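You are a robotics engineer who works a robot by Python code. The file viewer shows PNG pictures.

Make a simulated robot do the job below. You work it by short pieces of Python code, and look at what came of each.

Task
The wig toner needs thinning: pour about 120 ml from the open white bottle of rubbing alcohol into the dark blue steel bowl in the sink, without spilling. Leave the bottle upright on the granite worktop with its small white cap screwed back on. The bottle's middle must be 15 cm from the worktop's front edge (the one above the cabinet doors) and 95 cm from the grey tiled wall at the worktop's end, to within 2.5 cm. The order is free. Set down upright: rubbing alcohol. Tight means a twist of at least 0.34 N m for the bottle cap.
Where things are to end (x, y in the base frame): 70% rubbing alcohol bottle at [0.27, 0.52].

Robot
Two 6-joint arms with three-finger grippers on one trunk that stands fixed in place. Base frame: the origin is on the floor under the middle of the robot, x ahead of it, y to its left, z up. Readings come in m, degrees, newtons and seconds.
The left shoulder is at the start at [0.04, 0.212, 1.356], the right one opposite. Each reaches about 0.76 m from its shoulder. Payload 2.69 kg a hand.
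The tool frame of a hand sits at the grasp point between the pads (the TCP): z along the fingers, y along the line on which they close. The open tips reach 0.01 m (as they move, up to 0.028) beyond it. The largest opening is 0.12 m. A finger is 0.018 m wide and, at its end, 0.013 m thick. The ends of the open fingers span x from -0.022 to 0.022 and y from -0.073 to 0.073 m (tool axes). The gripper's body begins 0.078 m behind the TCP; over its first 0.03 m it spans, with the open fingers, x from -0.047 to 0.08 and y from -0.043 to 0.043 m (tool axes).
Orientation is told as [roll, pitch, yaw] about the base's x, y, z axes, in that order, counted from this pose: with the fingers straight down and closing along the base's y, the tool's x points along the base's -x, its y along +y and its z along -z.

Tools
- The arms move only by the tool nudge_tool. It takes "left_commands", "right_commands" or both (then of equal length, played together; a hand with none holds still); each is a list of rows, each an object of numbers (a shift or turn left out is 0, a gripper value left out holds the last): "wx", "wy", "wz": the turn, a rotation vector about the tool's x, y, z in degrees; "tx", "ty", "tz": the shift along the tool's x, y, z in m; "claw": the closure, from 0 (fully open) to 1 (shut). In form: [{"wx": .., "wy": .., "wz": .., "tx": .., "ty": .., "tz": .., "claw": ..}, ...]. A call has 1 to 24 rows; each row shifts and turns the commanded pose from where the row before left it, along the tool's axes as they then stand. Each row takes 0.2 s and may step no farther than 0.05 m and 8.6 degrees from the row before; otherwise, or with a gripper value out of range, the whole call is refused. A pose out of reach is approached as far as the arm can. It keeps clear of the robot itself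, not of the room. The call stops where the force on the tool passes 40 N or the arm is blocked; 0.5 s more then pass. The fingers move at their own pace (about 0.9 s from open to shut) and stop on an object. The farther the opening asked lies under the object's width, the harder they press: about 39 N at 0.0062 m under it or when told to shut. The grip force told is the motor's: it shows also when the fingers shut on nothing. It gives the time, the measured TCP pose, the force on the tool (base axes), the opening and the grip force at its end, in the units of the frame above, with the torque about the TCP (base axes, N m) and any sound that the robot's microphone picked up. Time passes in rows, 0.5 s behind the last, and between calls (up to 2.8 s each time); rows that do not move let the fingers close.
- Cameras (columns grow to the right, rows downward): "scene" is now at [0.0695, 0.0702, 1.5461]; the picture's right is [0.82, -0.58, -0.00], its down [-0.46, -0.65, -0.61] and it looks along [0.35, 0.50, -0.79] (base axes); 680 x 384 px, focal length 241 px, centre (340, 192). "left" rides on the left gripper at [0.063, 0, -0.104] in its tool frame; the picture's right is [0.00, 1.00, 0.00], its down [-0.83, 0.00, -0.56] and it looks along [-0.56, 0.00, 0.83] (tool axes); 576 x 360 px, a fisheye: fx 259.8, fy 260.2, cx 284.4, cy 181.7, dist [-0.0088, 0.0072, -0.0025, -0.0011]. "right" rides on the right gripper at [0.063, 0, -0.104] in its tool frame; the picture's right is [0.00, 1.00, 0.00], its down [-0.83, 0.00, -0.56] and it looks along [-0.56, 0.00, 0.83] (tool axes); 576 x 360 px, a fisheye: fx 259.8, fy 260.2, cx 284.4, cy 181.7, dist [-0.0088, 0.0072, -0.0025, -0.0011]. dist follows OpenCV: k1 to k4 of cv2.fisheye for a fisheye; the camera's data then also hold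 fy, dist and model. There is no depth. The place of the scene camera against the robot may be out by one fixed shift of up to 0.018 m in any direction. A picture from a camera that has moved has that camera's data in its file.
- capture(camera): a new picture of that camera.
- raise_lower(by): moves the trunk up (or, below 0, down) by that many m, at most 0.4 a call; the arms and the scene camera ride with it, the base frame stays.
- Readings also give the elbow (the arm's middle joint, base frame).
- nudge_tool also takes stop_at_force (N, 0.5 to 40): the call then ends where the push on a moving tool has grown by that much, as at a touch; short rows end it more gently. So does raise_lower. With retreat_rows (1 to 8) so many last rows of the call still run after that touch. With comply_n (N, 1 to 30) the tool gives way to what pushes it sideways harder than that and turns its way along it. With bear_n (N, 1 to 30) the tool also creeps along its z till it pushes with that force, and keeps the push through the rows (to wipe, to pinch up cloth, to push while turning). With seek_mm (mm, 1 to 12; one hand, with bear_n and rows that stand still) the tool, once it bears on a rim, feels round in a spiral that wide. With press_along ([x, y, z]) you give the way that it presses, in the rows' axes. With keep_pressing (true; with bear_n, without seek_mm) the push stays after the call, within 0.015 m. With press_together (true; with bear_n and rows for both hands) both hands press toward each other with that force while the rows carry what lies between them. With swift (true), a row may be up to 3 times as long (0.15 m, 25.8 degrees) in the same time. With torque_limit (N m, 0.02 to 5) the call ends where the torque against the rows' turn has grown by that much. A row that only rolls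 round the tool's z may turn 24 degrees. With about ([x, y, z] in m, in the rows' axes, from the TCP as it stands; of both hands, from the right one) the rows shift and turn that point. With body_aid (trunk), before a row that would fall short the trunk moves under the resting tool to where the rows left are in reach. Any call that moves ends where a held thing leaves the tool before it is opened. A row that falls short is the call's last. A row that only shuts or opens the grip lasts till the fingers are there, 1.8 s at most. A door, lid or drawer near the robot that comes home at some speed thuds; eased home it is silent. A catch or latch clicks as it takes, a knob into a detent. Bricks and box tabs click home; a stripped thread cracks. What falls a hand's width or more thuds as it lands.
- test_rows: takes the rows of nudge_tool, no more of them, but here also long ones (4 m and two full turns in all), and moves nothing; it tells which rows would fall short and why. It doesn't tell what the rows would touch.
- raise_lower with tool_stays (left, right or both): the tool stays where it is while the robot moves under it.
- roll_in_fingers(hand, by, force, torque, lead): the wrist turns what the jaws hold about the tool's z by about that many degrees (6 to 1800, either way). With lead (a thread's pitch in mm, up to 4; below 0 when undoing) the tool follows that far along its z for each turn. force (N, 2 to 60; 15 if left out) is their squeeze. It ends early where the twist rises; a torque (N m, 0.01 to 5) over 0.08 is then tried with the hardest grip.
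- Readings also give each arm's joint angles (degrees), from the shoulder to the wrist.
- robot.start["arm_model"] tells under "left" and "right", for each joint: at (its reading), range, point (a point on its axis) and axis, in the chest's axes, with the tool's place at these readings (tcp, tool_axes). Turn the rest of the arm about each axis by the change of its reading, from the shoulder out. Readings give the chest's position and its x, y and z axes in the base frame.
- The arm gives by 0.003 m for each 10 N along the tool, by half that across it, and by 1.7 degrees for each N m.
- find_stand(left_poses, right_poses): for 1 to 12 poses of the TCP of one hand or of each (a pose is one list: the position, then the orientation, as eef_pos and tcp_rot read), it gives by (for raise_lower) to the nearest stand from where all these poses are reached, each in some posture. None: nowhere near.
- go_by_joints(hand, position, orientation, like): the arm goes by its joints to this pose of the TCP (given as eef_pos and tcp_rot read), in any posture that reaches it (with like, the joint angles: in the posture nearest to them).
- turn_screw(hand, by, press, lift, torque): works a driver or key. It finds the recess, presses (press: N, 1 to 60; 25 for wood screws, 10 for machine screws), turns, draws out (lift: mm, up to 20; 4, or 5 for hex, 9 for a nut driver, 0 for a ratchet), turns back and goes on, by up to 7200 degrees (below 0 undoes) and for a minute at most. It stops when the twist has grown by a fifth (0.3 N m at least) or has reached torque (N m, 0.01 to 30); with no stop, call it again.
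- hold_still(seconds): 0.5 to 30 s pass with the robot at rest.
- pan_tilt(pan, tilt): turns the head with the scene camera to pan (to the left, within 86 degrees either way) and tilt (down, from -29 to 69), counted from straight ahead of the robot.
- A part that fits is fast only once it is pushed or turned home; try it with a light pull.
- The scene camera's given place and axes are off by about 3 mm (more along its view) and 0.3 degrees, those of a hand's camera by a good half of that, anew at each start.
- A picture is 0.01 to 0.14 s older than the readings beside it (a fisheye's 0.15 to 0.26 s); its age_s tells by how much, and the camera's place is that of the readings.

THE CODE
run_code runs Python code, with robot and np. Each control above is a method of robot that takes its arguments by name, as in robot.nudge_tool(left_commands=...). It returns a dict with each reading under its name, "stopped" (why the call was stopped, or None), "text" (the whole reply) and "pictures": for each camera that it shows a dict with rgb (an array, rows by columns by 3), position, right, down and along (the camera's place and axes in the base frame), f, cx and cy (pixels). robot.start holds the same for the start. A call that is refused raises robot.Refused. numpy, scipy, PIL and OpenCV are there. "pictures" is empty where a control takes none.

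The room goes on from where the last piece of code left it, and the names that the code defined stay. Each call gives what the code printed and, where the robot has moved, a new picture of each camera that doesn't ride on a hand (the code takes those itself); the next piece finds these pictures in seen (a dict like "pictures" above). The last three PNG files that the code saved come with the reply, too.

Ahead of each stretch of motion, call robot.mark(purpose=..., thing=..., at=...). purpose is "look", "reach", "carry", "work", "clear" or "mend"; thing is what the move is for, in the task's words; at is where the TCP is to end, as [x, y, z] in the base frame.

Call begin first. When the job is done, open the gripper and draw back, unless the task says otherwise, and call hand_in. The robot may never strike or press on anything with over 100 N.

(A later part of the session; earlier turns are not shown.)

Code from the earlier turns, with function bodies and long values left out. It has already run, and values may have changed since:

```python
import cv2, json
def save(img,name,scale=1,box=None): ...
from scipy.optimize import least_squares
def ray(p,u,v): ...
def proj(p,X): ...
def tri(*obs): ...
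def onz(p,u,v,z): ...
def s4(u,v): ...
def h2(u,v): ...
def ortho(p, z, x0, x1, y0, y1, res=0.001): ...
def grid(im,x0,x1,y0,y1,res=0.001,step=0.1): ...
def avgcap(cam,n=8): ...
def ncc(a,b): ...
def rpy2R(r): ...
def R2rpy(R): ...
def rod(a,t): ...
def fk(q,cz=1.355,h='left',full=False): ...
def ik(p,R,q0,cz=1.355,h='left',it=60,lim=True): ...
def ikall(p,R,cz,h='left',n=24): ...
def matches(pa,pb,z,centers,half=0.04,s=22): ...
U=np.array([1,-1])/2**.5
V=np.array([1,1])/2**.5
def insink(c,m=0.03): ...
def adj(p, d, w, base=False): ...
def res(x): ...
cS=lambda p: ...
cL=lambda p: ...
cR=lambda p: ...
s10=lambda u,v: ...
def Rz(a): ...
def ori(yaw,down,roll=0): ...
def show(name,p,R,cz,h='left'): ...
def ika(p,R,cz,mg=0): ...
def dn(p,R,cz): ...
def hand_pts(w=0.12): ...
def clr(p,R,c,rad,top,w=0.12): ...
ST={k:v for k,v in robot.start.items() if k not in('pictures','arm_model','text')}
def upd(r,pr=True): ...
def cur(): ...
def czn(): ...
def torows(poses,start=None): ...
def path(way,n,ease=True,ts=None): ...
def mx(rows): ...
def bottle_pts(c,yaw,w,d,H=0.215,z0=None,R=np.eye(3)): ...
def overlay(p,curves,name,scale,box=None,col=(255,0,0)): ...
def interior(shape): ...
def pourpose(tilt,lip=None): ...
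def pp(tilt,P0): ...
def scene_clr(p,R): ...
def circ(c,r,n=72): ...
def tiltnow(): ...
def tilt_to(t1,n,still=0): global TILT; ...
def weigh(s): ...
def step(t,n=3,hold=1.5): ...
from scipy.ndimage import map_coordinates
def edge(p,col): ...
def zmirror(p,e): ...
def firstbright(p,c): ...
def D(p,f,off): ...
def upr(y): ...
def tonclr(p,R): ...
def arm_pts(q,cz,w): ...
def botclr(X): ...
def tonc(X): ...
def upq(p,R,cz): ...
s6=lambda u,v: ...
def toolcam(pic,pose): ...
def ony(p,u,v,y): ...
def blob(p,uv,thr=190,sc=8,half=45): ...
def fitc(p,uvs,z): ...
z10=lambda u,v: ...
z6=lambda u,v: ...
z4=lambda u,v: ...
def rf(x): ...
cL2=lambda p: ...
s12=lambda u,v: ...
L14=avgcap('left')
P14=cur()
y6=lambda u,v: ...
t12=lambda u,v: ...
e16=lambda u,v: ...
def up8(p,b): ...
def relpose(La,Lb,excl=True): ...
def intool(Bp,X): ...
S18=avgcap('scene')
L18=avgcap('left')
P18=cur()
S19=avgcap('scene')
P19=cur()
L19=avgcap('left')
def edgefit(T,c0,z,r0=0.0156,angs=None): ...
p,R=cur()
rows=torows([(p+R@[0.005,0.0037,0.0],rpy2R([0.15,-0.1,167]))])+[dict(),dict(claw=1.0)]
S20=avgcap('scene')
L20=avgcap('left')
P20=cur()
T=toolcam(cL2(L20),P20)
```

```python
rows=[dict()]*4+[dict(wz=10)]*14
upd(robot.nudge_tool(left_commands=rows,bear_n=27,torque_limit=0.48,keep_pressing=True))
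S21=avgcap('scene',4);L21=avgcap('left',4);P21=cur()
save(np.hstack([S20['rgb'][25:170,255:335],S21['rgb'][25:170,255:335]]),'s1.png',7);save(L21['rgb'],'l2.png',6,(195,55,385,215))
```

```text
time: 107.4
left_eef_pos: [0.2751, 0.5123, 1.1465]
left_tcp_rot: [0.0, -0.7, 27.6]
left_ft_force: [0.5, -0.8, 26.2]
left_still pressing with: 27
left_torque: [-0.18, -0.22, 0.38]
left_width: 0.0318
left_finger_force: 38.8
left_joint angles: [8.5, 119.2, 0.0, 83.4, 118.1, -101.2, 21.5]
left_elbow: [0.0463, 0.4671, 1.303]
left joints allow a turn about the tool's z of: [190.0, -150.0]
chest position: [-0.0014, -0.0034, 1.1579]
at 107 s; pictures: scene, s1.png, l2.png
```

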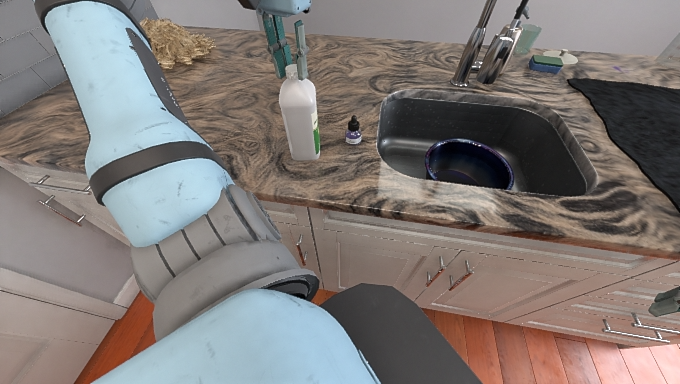

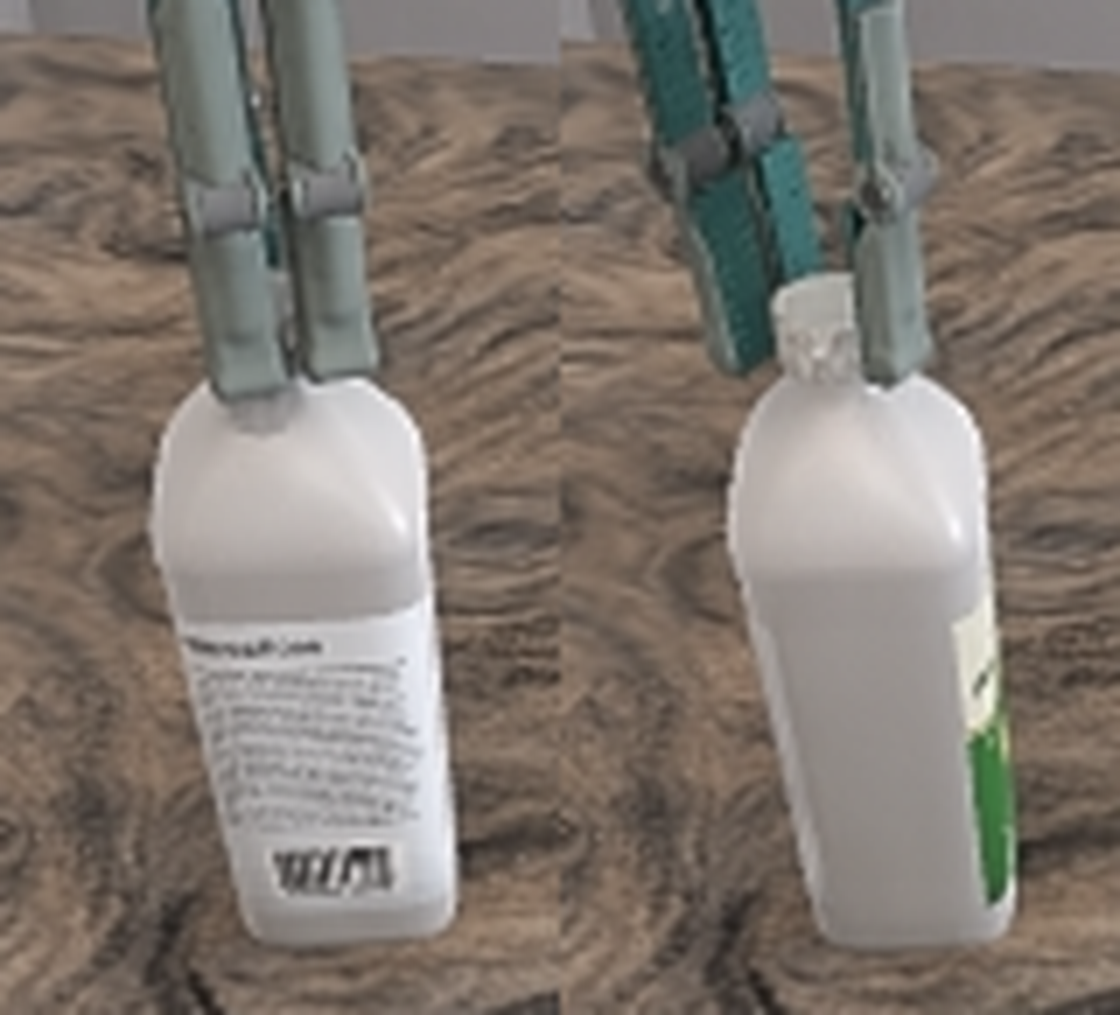

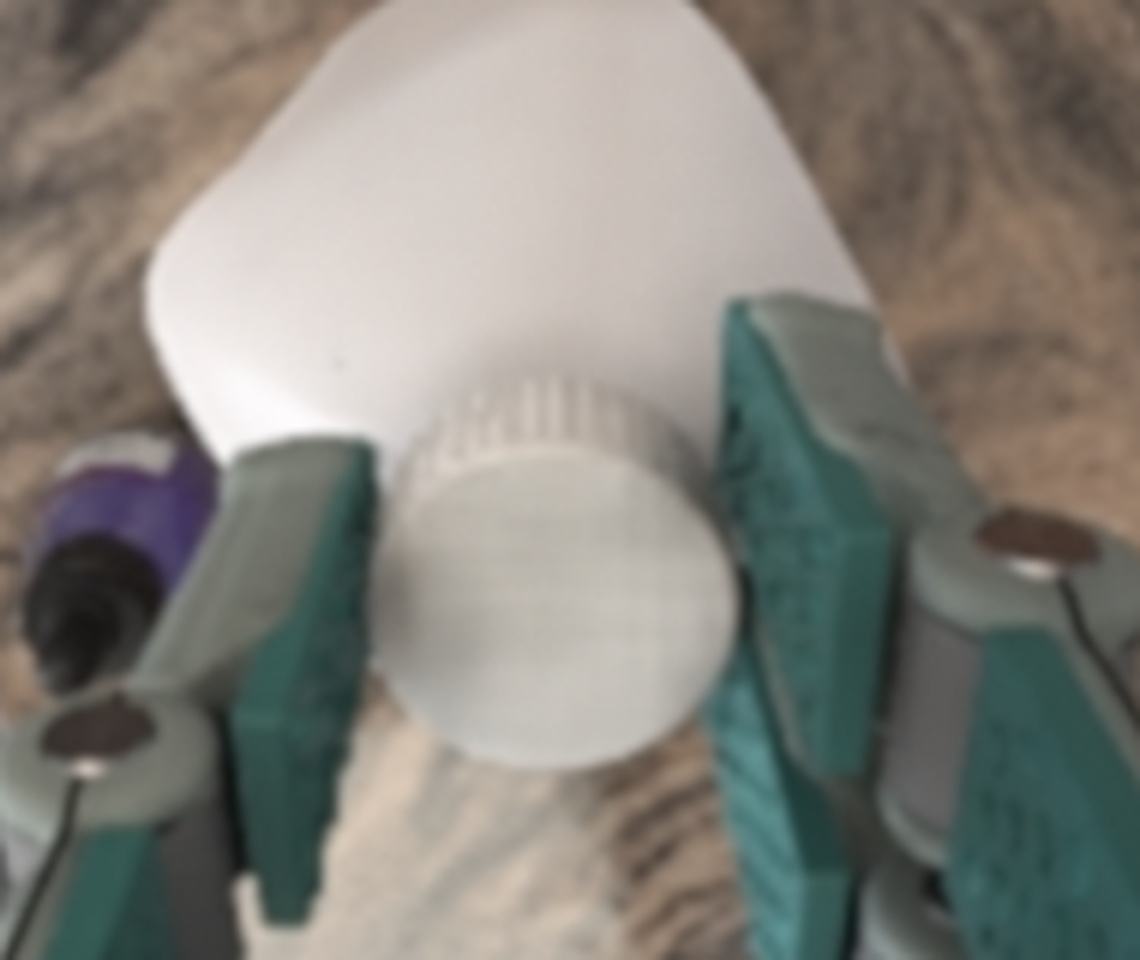

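```python
rows=[dict(tz=0.0013),dict(tz=0.0013),dict()]+[dict(wz=5)]*4
upd(robot.nudge_tool(left_commands=rows))
S22=avgcap('scene',4);L22=avgcap('left',4);P22=cur()
save(np.hstack([S21['rgb'][25:170,255:335],S22['rgb'][25:170,255:335]]),'s1.png',7);save(L22['rgb'],'l2.png',6,(195,55,385,215))
```

```text
time: 109.2
left_eef_pos: [0.2722, 0.5111, 1.1465]
left_tcp_rot: [0.1, -1.1, 7.8]
left_ft_force: [2.0, -1.3, 33.2]
left_torque: [-0.18, -0.22, 0.45]
left_width: 0.0318
left_finger_force: 39.3
left_joint angles: [9.6, 118.5, 0.0, 84.0, 117.5, -101.6, 2.4]
left_elbow: [0.0432, 0.4707, 1.3001]
left joints allow a turn about the tool's z of: [170.0, -170.0]
chest position: [-0.0014, -0.0042, 1.1583]
at 109 s; pictures: scene, s1.png, l2.png
```

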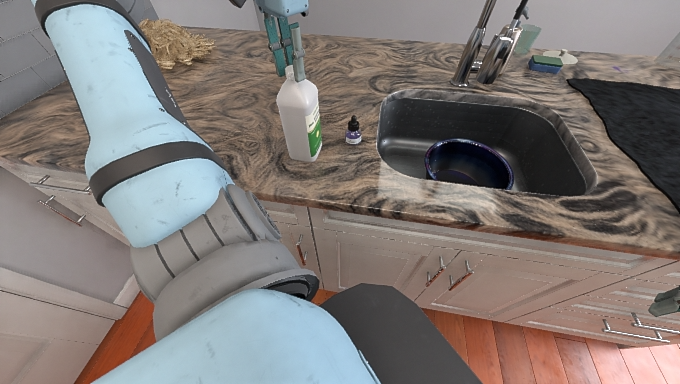

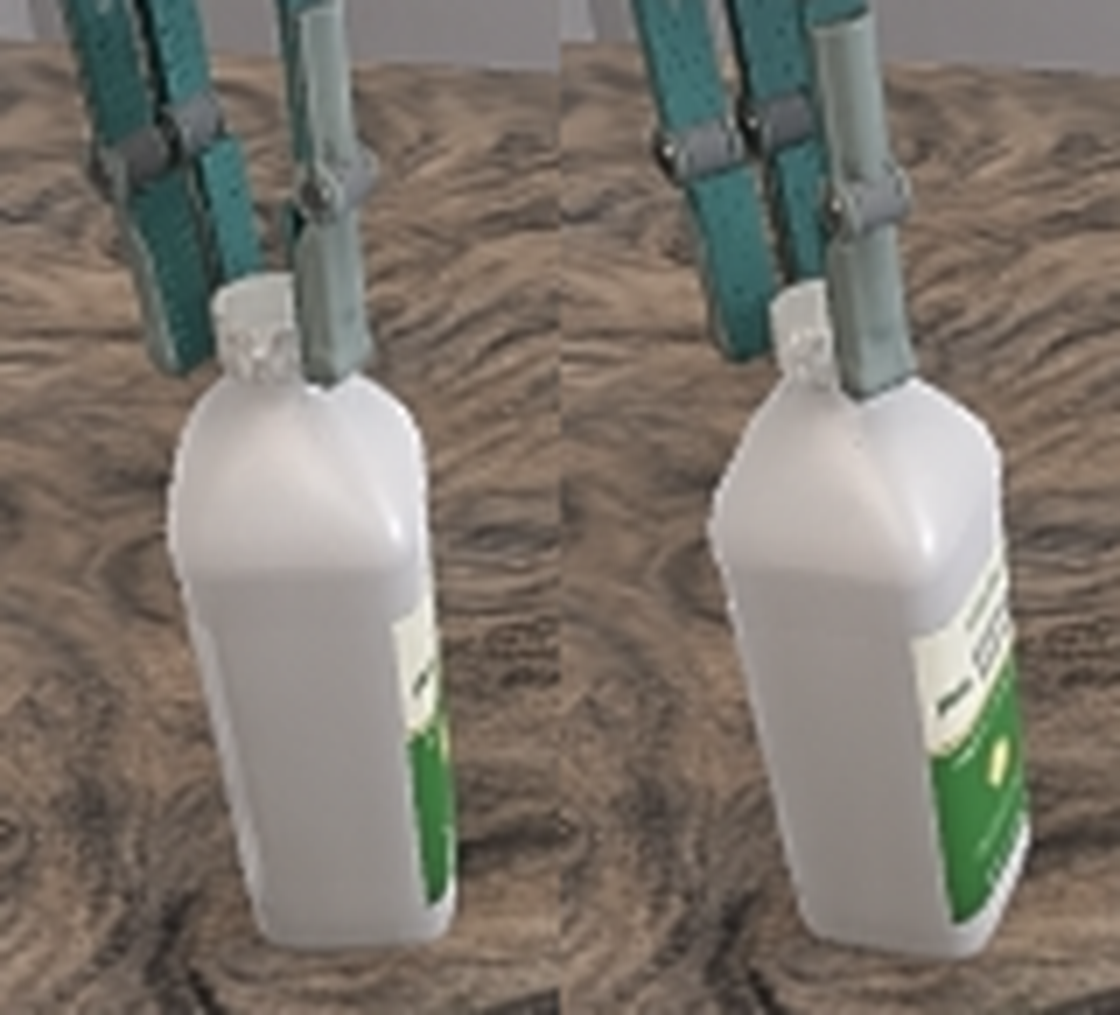

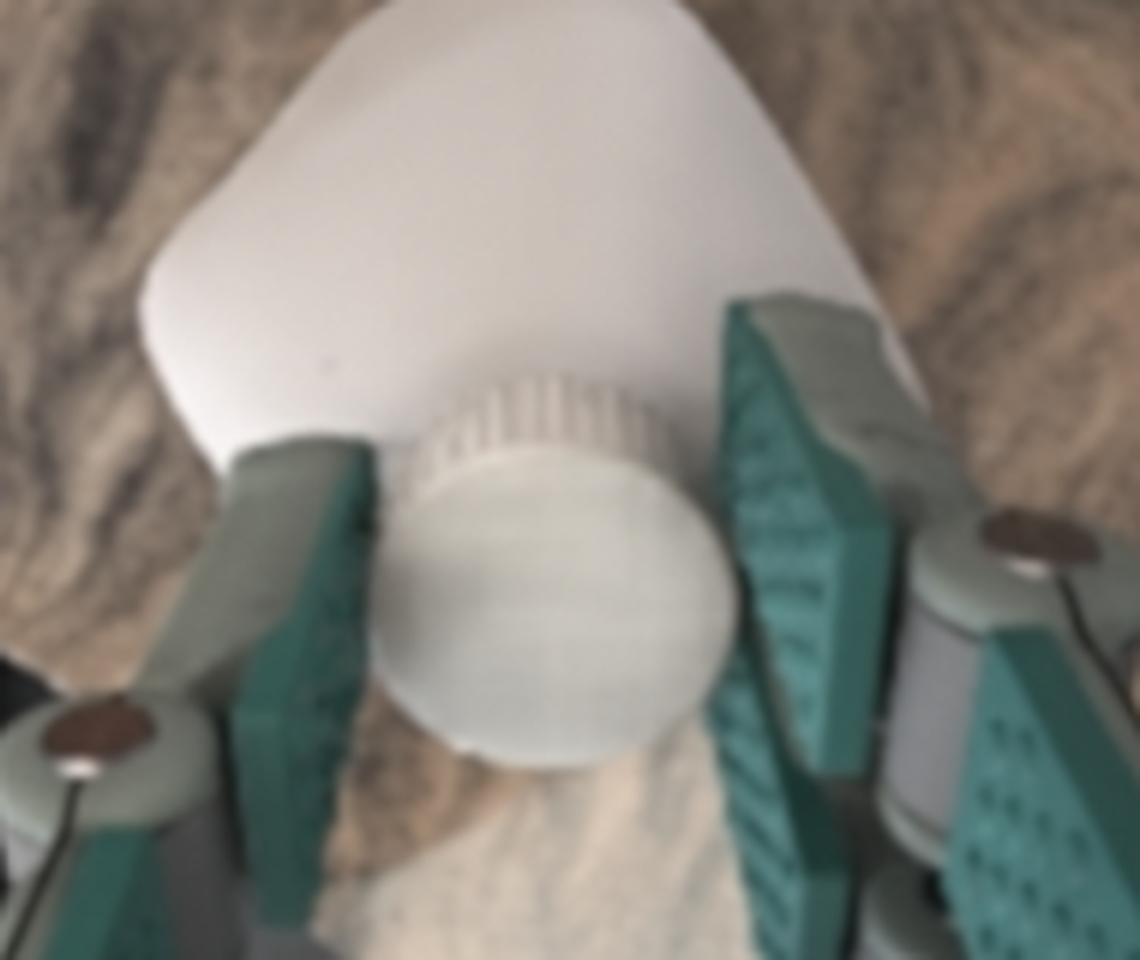

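```python
robot.mark(purpose='work',thing='check the small white cap with a light pull',at=[0.275,0.515,1.15])
rows=[dict(tz=-0.004),dict(tz=-0.004),dict(tz=-0.004),dict(tz=-0.003)]+[dict()]*4
upd(robot.nudge_tool(left_commands=rows))
S23=avgcap('scene',4)
save(np.hstack([S22['rgb'][25:170,255:335],S23['rgb'][25:170,255:335]]),'s1.png',7)
```

```text
time: 110.8
left_eef_pos: [0.2772, 0.5143, 1.1469]
left_tcp_rot: [-0.2, -0.1, 6.7]
left_ft_force: [-0.4, -1.8, -0.5]
left_mean force: [-0.28, -0.93, 0.52]
left_torque: [-0.18, 0.0, -0.03]
left_width: 0.0318
left_finger_force: 39.2
left_joint angles: [7.6, 120.2, 0.0, 82.7, 119.4, -101.1, 0.4]
left_elbow: [0.0494, 0.4648, 1.3091]
left joints allow a turn about the tool's z of: [170.0, -170.0]
chest position: [0.0006, 0.0004, 1.1581]
at 111 s; pictures: scene, s1.png
```

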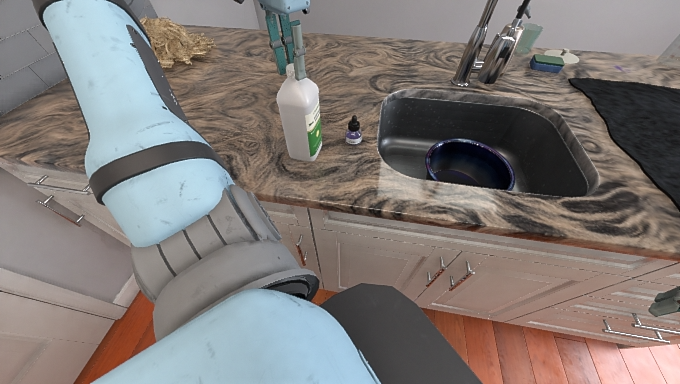

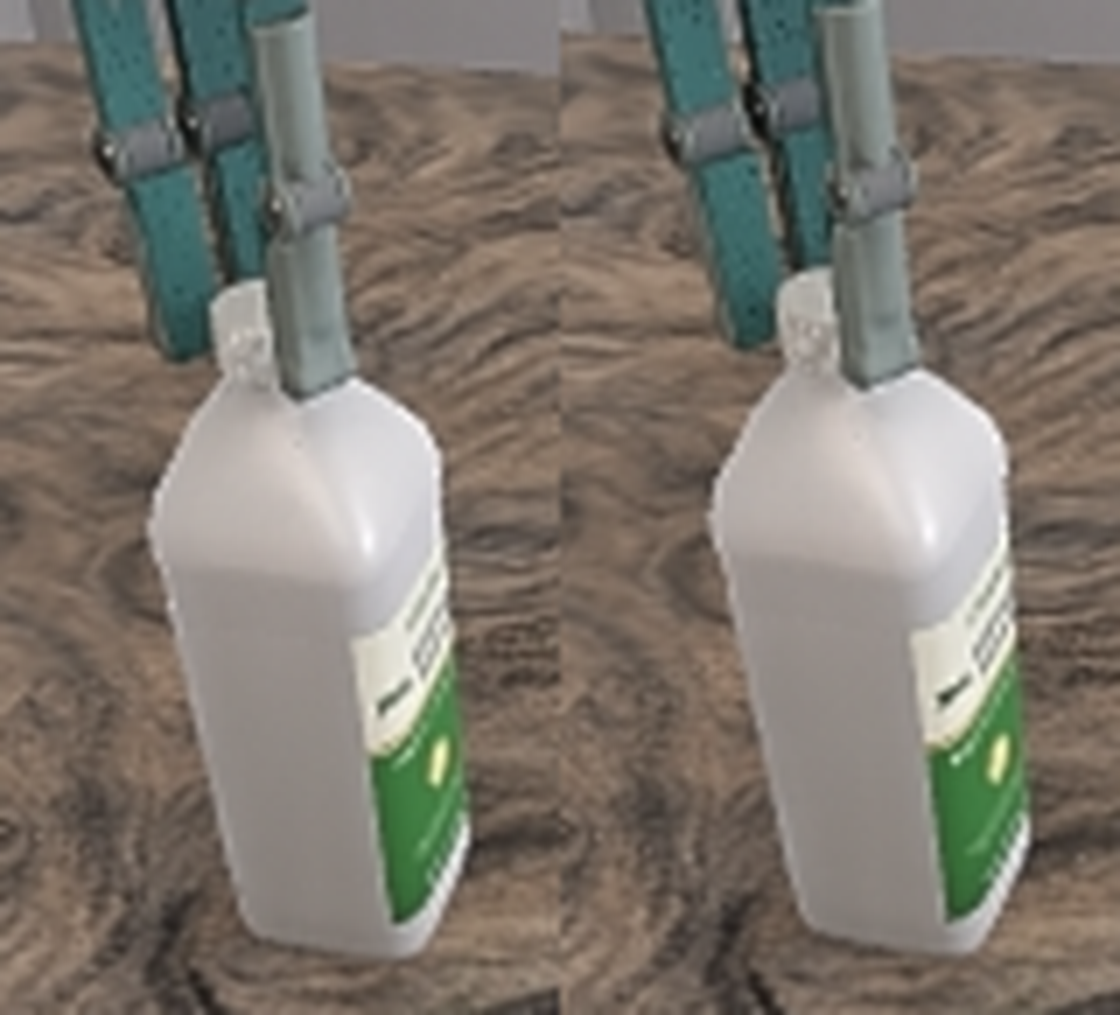

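```python
p,R=cur()
rows=torows([(p+[0,0,0.003],R),(p+[-0.003,0.002,0.0045],R),(p+[-0.006,0.004,0.0045],R)])+[dict()]*3
upd(robot.nudge_tool(left_commands=rows))
L24=avgcap('left',4);save(L24['rgb'],'l2.png',6,(195,55,385,215))
```

```text
time: 112.8
left_eef_pos: [0.2705, 0.5194, 1.1521]
left_tcp_rot: [0.1, -0.1, 6.7]
left_ft_force: [-0.5, -0.7, -4.3]
left_mean force: [-0.12, -0.15, -3.76]
left_torque: [0.02, -0.04, 0.01]
left_width: 0.0318
left_finger_force: 39.1
left_joint angles: [9.4, 119.8, 0.0, 82.4, 118.3, -102.9, 0.0]
left_elbow: [0.0425, 0.4662, 1.3067]
left joints allow a turn about the tool's z of: [170.0, -170.0]
chest position: [0.0008, 0.0007, 1.1578]
at 113 s; pictures: scene, l2.png
```

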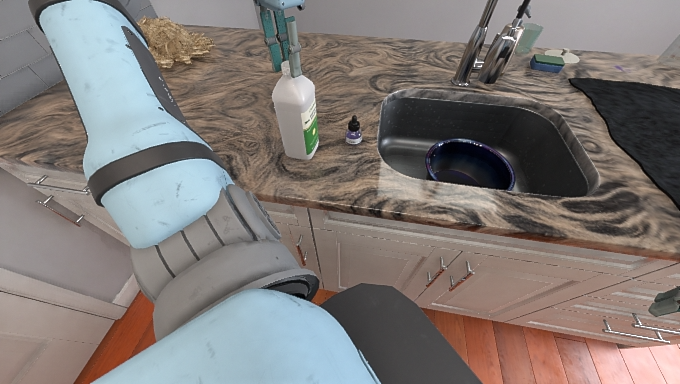

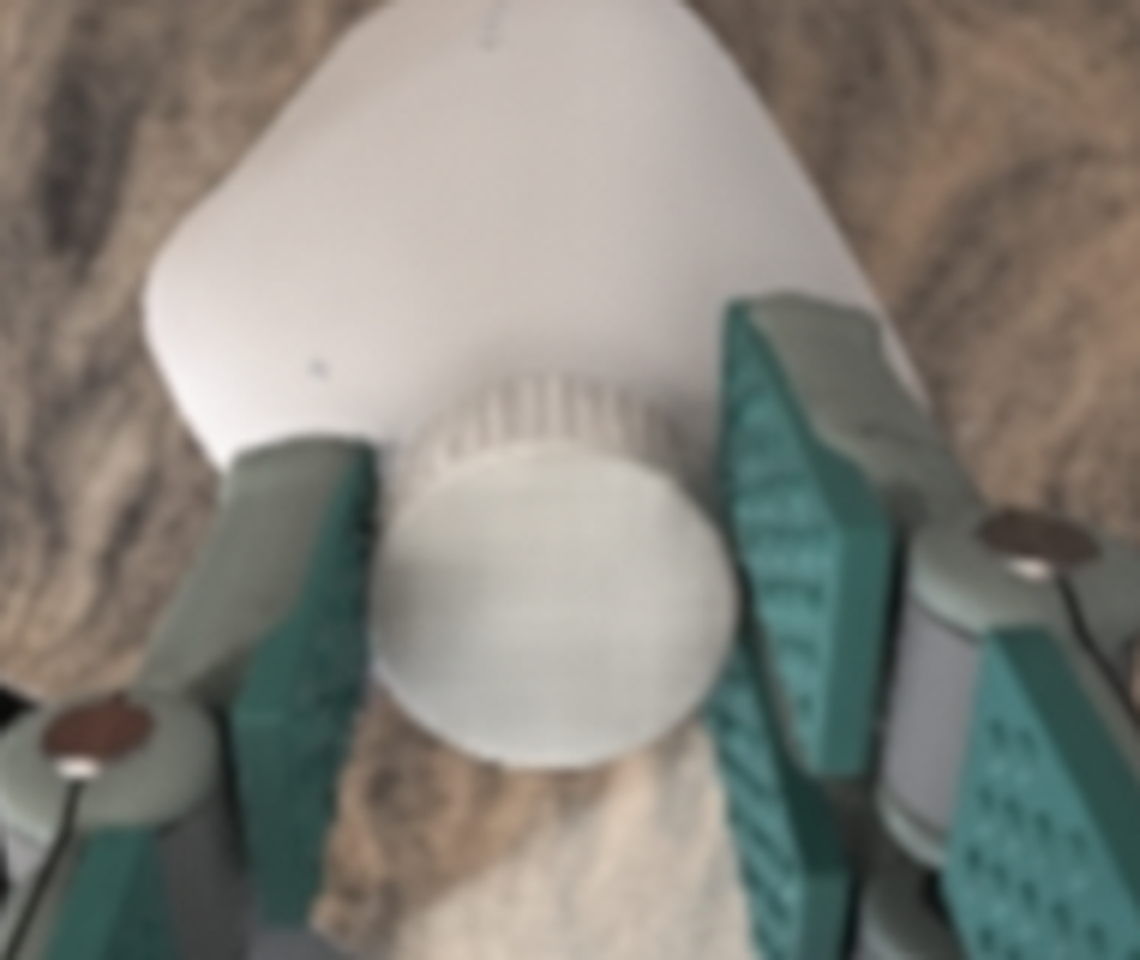

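```python
p,R=cur()
robot.mark(purpose='carry',thing='bottle of rubbing alcohol',at=[0.2705,0.5194,1.147])
upd(robot.nudge_tool(left_commands=[dict(tz=0.002),dict(tz=0.0015),dict(tz=0.001)]))
p,R=cur();END=np.array([0.33,0.465,1.235])
rows=[dict(claw=0.5)]+torows(path([(p,R),(p+[0.002,-0.002,0.04],R),(END,R)],7))
t=robot.test_rows(left_commands=rows)['text'];print(t)
if t.startswith('every') and ST['left_ft_force'][2]>-2.5:
    robot.mark(purpose='clear',thing='bottle of rubbing alcohol',at=END.tolist())
    upd(robot.nudge_tool(left_commands=rows))
    S25=avgcap('scene');L25=avgcap('left');save(S25['rgb'],'s1.png',4,(255,25,545,210));save(L25['rgb'],'l1.png',2)
```

```text
time: 113.6
left_eef_pos: [0.271, 0.5197, 1.148]
left_tcp_rot: [0.1, -0.1, 7.0]
left_ft_force: [-0.3, 0.1, -3.7]
left_torque: [0.04, 0.04, 0.03]
left_width: 0.0318
left_finger_force: 39.0
left_joint angles: [9.6, 119.0, 0.0, 82.8, 117.7, -102.9, 0.4]
left_elbow: [0.0423, 0.4688, 1.3035]
left joints allow a turn about the tool's z of: [170.0, -170.0]
chest position: [0.0007, 0.0006, 1.1578]
every row is in reach
at 114 s; pictures: scene
```

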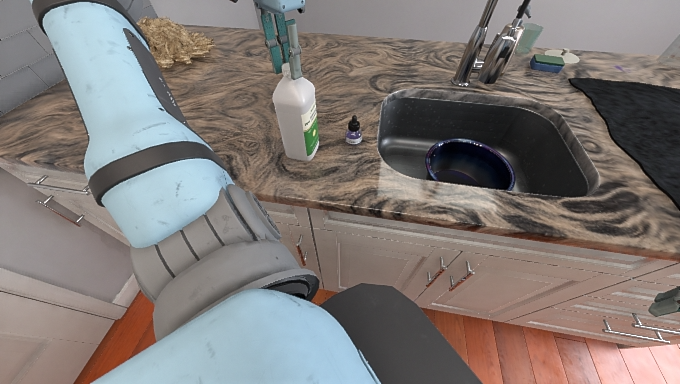

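```python
upd(robot.nudge_tool(left_commands=[dict(tz=0.0015),dict(tz=0.001)]))
p,R=cur()
rows=[dict(claw=0.5)]+torows(path([(p,R),(p+[0.002,-0.002,0.04],R),(END,R)],7))
t=robot.test_rows(left_commands=rows)['text'];print(t)
if t.startswith('every') and ST['left_ft_force'][2]>-2.5:
    robot.mark(purpose='clear',thing='bottle of rubbing alcohol',at=END.tolist())
    upd(robot.nudge_tool(left_commands=rows))
    S25=avgcap('scene');L25=avgcap('left');save(S25['rgb'],'s1.png',4,(255,25,545,210));save(L25['rgb'],'l1.png',2)
```

```text
time: 114.3
left_eef_pos: [0.2691, 0.5205, 1.1458]
left_tcp_rot: [0.4, -0.2, 7.0]
left_ft_force: [0.4, 1.1, -0.6]
left_torque: [0.14, -0.13, 0.01]
left_width: 0.0318
left_finger_force: 39.2
left_joint angles: [10.3, 118.4, 0.0, 83.7, 117.0, -103.0, 1.1]
left_elbow: [0.0405, 0.4693, 1.3022]
left joints allow a turn about the tool's z of: [170.0, -170.0]
chest position: [0.0001, 0.0003, 1.1576]
every row is in reach
time: 116.8
left_eef_pos: [0.3299, 0.4639, 1.2332]
left_tcp_rot: [-0.1, 0.0, 6.9]
left_ft_force: [0.2, 0.2, 0.7]
left_torque: [0.01, -0.03, 0.01]
left_width: 0.0606
left_finger_force: 0.1
left_joint angles: [-11.7, 144.3, 0.0, 61.6, 144.4, -101.6, -9.6]
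left_elbow: [0.1185, 0.3829, 1.3847]
left joints allow a turn about the tool's z of: [160.0, -180.0]
chest position: [0.0002, 0.0005, 1.1576]
at 117 s; pictures: scene, s1.png, l1.png
```

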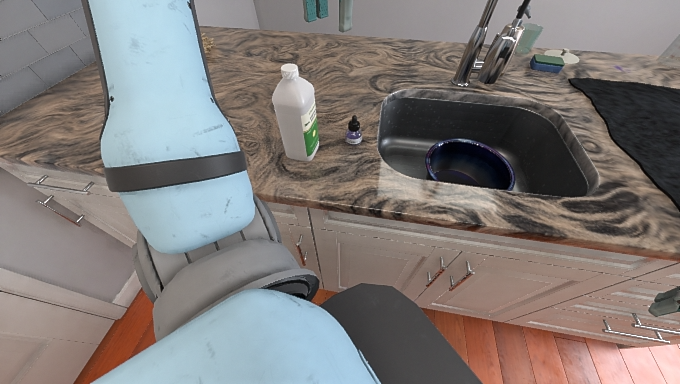

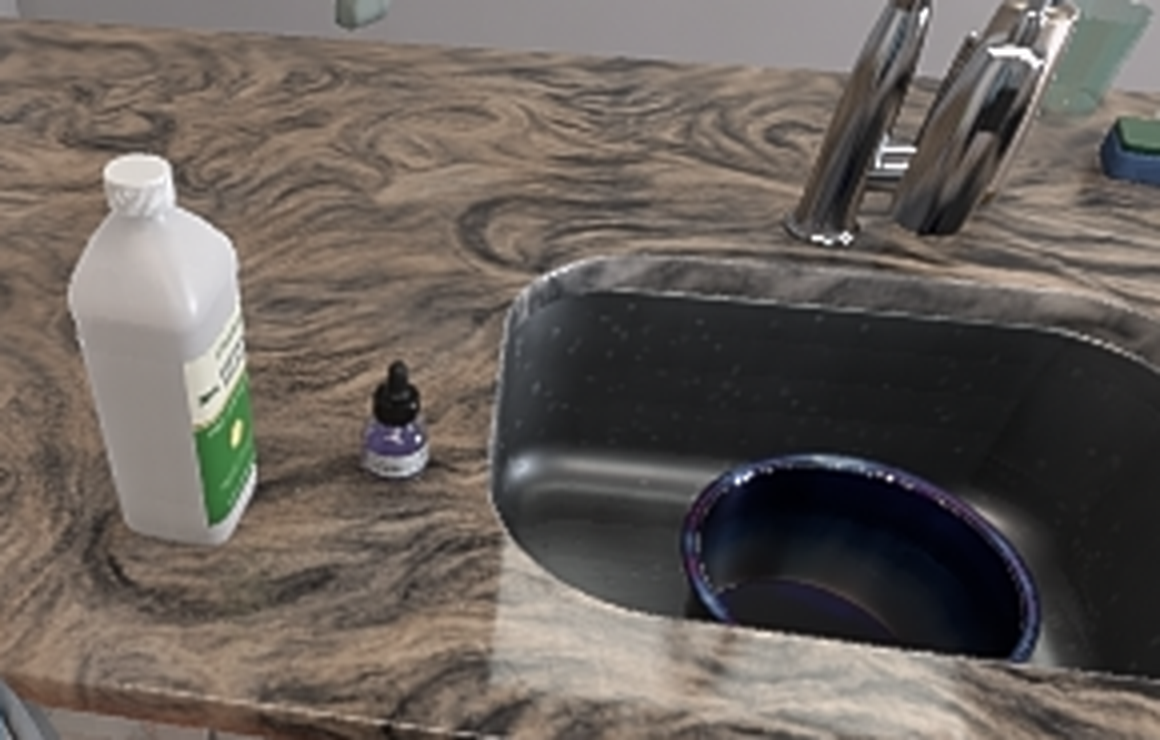

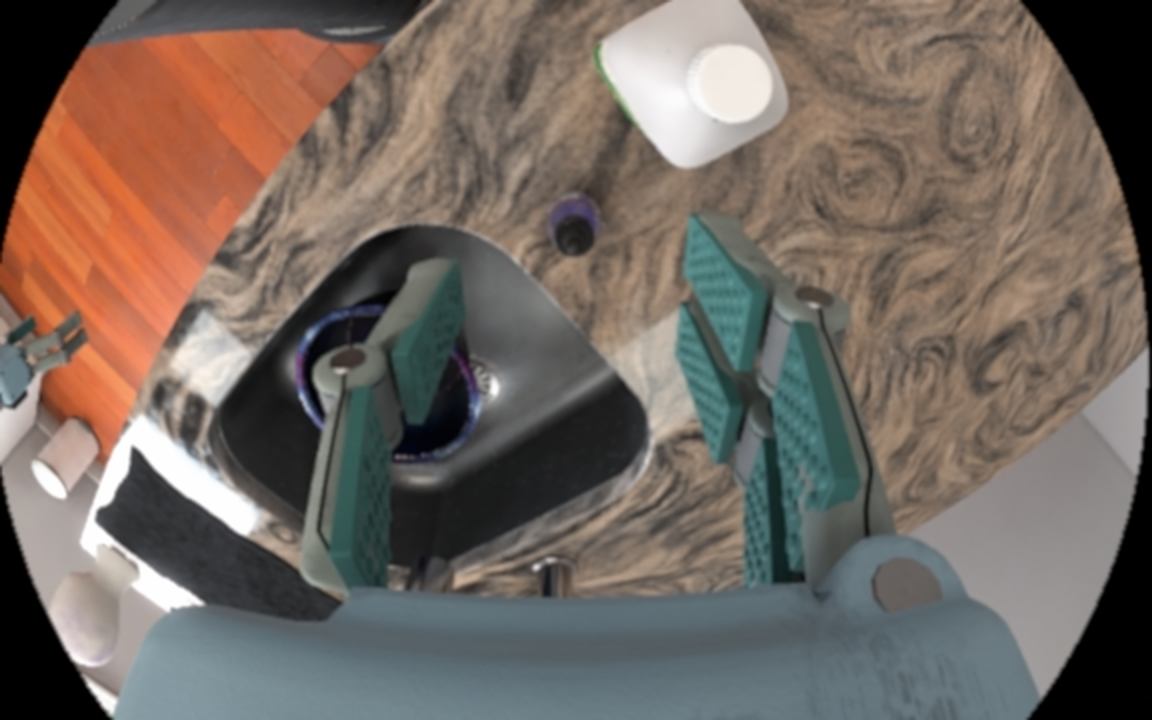

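```python
X,e=tri((cS(S25),255+137.5/4-.5,25+171.5/4-.5),(cL2(L25),*h2(735,84)));print(X,e,'from edge',X[:2]@V-0.405,'from wall',X[:2]@U+1.124)
```

```text
[0.2681 0.5197 1.1312] [0.001, 0.001] from edge 0.15204336464812074 from wall 0.9460937882085136
at 117 s; pictures: none, as the robot has not moved
```

Request:
hand_in()

```text
Handed in.
```

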